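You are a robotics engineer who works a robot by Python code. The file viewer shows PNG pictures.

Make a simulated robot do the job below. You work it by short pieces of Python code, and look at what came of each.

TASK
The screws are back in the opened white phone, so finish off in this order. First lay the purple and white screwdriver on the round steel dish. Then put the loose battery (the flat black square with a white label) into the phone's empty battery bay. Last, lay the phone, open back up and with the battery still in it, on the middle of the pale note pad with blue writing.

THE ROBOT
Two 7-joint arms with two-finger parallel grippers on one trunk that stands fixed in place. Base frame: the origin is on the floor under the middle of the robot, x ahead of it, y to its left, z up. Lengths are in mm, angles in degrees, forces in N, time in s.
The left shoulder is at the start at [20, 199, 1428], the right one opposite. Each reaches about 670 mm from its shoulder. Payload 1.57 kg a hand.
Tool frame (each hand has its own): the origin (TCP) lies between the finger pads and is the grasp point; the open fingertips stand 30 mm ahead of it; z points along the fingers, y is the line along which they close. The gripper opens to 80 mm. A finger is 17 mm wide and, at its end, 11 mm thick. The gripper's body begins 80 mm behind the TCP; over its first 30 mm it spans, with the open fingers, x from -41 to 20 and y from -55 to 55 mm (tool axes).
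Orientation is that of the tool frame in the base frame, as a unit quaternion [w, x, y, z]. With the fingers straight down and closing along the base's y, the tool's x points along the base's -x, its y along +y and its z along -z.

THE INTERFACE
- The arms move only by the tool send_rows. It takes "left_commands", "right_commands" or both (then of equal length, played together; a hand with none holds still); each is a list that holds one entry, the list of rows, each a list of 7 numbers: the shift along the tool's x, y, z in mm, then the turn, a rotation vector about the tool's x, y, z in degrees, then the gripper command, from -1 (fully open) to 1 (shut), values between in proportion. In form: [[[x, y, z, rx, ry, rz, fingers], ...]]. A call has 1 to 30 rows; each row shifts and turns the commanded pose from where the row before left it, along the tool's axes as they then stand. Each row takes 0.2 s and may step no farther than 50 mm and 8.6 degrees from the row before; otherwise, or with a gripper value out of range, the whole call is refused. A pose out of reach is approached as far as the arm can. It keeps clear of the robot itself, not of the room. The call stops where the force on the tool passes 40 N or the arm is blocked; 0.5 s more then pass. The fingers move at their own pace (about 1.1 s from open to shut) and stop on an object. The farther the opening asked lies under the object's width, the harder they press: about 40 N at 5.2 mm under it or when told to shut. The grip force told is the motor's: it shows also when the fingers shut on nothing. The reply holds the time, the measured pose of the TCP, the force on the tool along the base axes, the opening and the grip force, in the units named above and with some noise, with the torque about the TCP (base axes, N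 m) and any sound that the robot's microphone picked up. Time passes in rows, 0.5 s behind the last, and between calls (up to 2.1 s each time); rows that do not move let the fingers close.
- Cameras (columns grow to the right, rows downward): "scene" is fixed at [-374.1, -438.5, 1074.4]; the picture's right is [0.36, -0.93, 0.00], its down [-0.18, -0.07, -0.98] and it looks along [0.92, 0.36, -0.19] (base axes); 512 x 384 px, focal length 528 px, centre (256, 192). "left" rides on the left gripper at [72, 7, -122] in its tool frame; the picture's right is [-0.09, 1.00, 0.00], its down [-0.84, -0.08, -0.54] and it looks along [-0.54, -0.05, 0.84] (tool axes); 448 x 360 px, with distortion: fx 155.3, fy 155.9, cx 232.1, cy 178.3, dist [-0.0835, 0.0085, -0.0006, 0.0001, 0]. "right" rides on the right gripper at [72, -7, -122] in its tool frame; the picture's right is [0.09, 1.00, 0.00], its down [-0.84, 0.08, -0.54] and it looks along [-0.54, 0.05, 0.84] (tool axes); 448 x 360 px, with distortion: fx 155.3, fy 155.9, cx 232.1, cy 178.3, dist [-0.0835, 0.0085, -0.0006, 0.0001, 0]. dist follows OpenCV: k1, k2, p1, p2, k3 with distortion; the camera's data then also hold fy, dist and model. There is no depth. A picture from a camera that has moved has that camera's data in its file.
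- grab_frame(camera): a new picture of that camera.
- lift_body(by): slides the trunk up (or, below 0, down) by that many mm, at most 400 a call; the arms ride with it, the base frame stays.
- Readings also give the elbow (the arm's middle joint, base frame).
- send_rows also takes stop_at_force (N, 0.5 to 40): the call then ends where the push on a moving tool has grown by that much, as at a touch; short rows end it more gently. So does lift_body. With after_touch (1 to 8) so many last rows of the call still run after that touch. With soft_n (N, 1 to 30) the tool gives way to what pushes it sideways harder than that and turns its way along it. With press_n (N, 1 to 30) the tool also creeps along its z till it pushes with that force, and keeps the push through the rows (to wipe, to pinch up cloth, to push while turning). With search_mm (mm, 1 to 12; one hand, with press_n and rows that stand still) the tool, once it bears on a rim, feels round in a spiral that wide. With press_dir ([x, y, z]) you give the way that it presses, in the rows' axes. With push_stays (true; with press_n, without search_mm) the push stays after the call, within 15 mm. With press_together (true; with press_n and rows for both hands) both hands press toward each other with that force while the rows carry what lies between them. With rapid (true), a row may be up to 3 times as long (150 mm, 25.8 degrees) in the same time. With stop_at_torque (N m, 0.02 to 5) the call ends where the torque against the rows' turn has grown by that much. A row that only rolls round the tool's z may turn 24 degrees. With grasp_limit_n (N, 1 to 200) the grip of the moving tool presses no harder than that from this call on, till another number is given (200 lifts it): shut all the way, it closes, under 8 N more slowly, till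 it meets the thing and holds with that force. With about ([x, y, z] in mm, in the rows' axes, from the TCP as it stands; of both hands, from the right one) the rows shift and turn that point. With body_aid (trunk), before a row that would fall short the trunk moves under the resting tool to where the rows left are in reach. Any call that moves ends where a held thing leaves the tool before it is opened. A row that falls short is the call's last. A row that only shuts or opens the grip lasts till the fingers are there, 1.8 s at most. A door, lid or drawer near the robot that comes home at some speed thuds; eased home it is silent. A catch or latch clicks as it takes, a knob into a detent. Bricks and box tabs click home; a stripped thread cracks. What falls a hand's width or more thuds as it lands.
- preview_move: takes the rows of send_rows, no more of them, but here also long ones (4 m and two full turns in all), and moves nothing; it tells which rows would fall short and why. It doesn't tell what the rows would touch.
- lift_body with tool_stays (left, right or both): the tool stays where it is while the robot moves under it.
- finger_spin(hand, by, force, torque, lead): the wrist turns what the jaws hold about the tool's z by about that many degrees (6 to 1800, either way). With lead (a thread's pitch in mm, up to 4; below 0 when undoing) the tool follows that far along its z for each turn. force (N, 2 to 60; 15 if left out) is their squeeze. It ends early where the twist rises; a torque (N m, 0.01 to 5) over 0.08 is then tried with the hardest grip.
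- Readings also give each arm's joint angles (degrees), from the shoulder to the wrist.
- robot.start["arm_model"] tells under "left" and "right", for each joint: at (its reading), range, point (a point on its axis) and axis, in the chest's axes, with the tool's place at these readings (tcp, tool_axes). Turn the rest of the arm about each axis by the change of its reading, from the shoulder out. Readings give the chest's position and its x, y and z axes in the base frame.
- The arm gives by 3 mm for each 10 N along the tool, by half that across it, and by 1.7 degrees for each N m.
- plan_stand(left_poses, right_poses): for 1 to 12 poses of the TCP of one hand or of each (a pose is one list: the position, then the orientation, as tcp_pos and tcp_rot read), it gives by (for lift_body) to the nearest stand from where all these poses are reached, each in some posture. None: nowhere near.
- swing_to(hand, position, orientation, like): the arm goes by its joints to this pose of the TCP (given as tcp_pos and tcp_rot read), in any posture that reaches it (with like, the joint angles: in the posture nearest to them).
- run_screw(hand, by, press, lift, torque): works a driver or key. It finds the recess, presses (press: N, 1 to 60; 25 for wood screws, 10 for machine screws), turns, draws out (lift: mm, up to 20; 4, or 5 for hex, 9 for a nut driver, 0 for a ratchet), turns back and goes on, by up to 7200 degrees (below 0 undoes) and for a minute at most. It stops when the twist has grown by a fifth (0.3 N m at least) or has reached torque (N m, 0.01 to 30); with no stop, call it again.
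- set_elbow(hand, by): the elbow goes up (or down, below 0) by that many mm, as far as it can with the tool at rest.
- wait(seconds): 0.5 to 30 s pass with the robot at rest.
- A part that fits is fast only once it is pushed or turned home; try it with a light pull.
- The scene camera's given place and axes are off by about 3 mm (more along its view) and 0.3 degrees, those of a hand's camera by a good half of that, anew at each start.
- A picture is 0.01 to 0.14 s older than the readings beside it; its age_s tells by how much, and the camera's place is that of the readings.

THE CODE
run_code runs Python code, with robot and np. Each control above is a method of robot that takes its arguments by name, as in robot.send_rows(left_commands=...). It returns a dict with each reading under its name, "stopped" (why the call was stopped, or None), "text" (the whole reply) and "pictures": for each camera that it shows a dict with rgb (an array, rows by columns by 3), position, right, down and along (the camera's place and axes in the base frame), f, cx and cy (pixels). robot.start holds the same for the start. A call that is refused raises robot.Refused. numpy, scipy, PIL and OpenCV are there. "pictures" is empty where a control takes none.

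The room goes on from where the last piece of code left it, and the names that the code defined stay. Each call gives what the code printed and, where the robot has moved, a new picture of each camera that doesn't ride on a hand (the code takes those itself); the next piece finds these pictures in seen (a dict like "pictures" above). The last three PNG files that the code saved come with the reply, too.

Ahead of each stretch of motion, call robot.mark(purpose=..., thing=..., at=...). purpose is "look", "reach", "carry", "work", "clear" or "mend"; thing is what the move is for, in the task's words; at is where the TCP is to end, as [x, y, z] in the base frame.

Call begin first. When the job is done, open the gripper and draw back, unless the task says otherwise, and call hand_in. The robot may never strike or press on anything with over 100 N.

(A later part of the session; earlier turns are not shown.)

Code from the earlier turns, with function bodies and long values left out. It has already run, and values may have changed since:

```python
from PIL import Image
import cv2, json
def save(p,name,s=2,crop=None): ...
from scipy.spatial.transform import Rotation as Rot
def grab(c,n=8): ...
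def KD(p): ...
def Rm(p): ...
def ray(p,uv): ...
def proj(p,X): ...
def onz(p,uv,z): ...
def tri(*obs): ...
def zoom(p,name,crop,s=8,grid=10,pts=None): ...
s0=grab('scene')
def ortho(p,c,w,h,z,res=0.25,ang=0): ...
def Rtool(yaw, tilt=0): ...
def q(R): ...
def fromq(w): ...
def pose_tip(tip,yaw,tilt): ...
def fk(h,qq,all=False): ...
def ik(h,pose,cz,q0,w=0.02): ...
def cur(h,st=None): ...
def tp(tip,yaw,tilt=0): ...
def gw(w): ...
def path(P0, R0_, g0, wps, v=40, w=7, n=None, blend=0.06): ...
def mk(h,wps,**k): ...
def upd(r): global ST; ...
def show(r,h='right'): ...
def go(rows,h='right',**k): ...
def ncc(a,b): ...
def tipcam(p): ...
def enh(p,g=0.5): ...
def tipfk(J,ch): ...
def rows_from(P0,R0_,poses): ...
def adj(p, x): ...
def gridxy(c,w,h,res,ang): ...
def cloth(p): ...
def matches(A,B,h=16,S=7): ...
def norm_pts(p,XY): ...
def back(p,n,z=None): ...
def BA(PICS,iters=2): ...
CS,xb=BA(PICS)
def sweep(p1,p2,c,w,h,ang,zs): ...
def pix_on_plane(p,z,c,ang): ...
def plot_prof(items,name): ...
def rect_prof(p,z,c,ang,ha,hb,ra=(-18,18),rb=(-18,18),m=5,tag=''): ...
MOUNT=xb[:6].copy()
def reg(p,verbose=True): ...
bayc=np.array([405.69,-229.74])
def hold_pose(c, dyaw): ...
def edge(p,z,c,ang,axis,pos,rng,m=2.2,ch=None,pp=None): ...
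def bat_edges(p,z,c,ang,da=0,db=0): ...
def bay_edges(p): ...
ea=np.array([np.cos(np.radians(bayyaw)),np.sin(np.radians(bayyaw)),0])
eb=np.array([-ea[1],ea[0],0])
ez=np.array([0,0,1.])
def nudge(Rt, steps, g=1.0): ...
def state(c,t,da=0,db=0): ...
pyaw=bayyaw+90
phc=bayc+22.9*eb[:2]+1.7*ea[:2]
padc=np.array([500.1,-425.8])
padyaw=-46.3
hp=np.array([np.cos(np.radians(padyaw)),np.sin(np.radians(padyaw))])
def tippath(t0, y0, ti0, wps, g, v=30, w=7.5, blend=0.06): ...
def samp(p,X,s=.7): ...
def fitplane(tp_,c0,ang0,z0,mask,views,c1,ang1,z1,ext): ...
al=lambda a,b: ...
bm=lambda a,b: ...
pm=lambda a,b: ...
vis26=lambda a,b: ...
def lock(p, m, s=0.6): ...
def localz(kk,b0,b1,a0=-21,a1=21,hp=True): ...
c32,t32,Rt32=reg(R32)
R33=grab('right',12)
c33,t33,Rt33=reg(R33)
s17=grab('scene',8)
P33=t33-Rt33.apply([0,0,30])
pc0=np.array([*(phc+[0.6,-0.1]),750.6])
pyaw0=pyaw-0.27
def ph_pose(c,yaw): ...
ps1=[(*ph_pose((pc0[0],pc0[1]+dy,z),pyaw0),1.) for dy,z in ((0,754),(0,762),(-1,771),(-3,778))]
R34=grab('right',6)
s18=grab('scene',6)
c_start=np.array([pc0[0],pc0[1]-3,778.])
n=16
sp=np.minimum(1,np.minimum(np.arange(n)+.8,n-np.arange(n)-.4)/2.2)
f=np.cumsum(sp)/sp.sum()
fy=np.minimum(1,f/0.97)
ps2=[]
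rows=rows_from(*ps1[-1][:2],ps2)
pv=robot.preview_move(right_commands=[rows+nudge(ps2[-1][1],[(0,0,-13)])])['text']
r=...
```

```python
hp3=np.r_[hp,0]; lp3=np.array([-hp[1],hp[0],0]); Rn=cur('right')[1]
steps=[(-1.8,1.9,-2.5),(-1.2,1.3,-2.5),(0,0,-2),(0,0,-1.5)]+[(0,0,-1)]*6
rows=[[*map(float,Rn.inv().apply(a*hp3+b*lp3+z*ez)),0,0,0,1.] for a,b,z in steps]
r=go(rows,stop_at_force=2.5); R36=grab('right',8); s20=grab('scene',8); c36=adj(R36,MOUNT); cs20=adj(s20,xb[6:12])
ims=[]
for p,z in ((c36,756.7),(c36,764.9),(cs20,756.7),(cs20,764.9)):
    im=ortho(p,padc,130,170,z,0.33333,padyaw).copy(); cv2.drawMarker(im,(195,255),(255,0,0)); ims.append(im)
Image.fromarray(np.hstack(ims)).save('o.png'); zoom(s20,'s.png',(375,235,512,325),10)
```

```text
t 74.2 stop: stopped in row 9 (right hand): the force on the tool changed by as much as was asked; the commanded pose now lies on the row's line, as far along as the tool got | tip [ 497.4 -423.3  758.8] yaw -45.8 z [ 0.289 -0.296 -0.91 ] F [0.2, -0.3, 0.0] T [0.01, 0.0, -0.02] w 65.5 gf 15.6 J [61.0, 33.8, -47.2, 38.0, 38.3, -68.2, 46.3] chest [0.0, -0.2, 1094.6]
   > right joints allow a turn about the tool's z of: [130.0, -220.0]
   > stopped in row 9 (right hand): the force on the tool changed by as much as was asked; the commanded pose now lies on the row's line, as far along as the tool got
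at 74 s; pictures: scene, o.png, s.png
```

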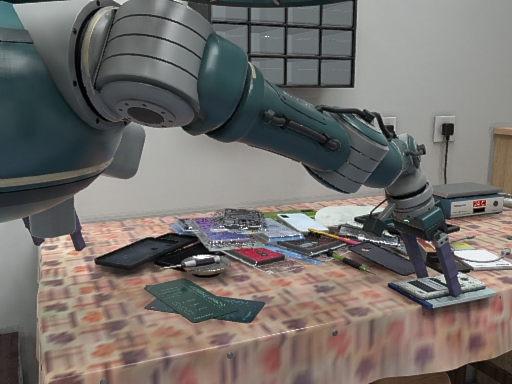

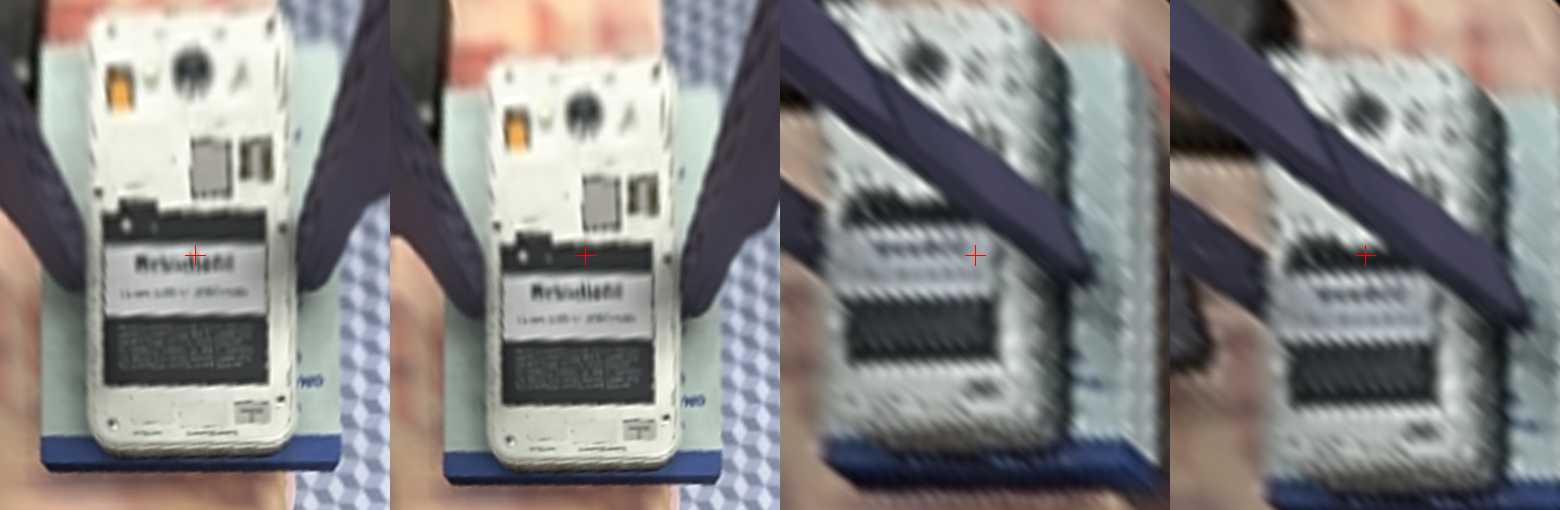

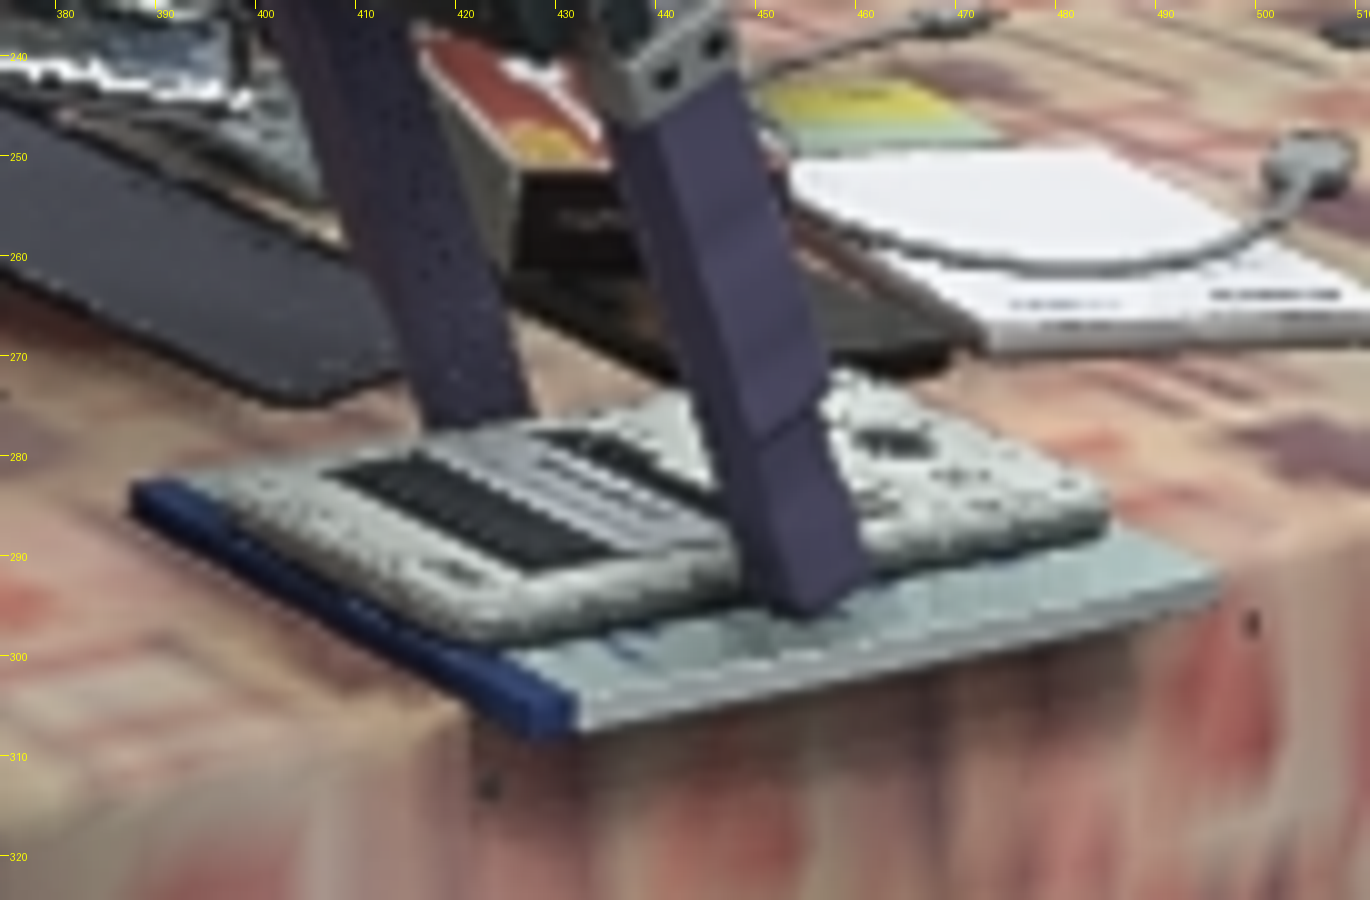

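```python
P,R=cur('right'); t0=P+R.apply([0,0,30])
ps=path(P,R,-1,[(P+[-4,4,25],R,-1),(P+[-55,45,105],R,-1)],v=28)
robot.mark(purpose='clear',thing='white phone',at=[float(x) for x in ps[-1][0]])
rows=[[0,0,0,0,0,0,-1.]]+rows_from(P,R,ps)
pv=robot.preview_move(right_commands=[rows])['text']; print(pv)
if 'every row' in pv:
    r=go(rows); robot.grab_frame(camera='right'); R37=grab('right',10); s21=grab('scene',10); c37=adj(R37,MOUNT); cs21=adj(s21,xb[6:12])
    ims=[]
    for p,z in ((c37,756.7),(c37,764.9),(cs21,756.7),(cs21,764.9)):
        im=ortho(p,padc,130,170,z,0.33333,padyaw).copy(); cv2.drawMarker(im,(195,255),(255,0,0)); ims.append(im)
    Image.fromarray(np.hstack(ims)).save('o.png'); save(R37,'r.png',2.5)
    Image.fromarray(np.vstack([np.array(Image.fromarray(p['rgb']).crop((80,190,512,345)).resize((1512,542),Image.LANCZOS)) for p in (s0,s21)])).save('s.png')
```

```text
every row is in reach
t 76.6 stop: None | tip [ 444.9 -379.1  864.1] yaw -45.9 z [ 0.289 -0.299 -0.909] F [-0.1, 0.4, 0.1] T [-0.03, -0.06, -0.03] w 79.6 gf 0.0 J [57.0, 49.6, -41.5, 86.2, 43.3, -99.4, 63.7] chest [-0.1, -0.2, 1094.7]
   > right joints allow a turn about the tool's z of: [180.0, -250.0]
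at 77 s; pictures: scene, o.png, r.png, s.png
```

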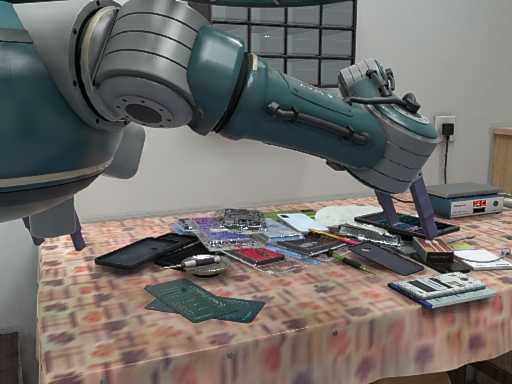

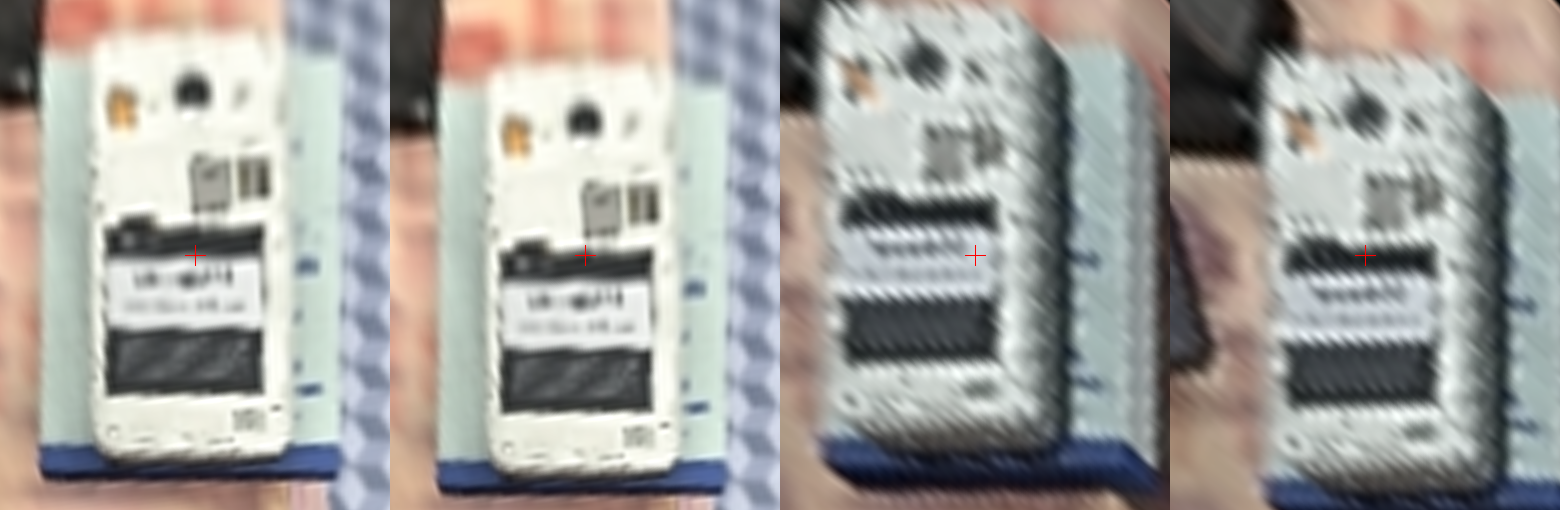

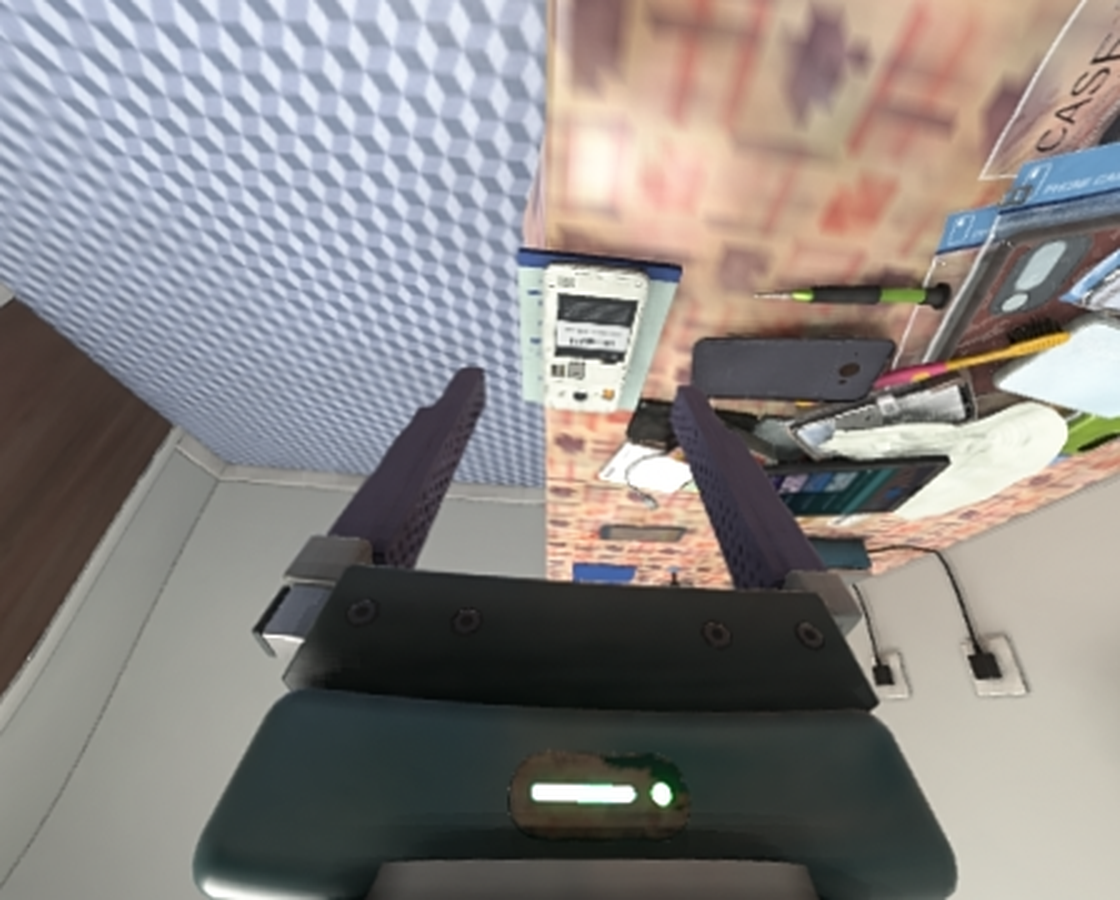

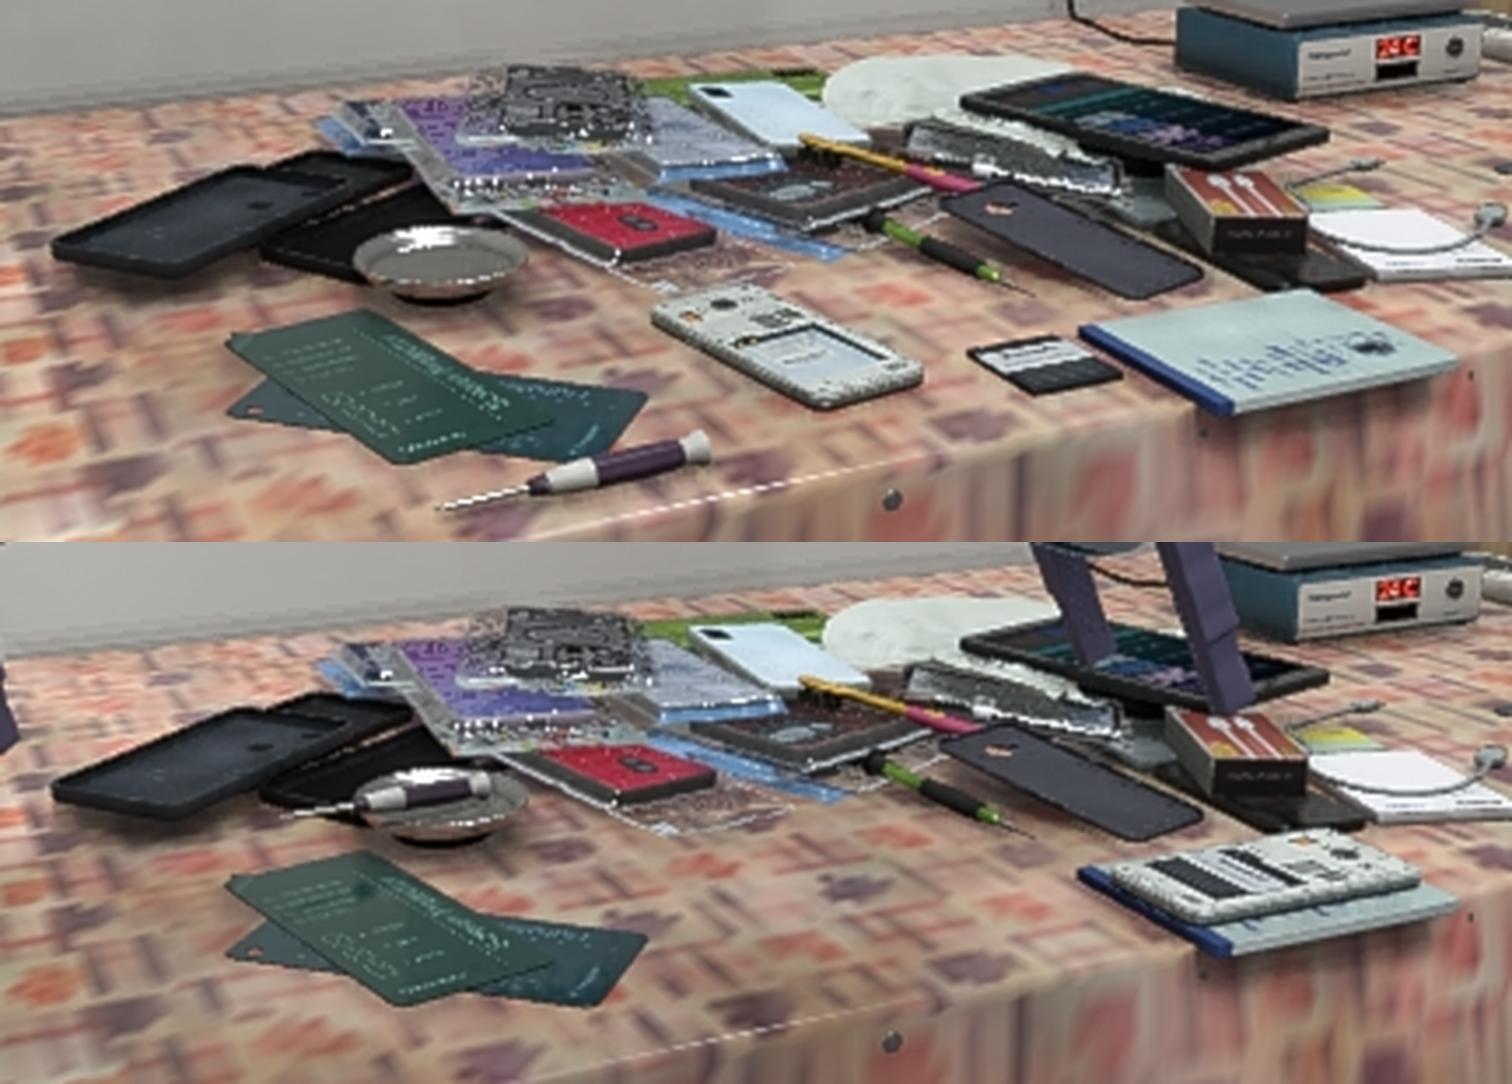

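Request:
hand_in()

```text
Handed in.
```

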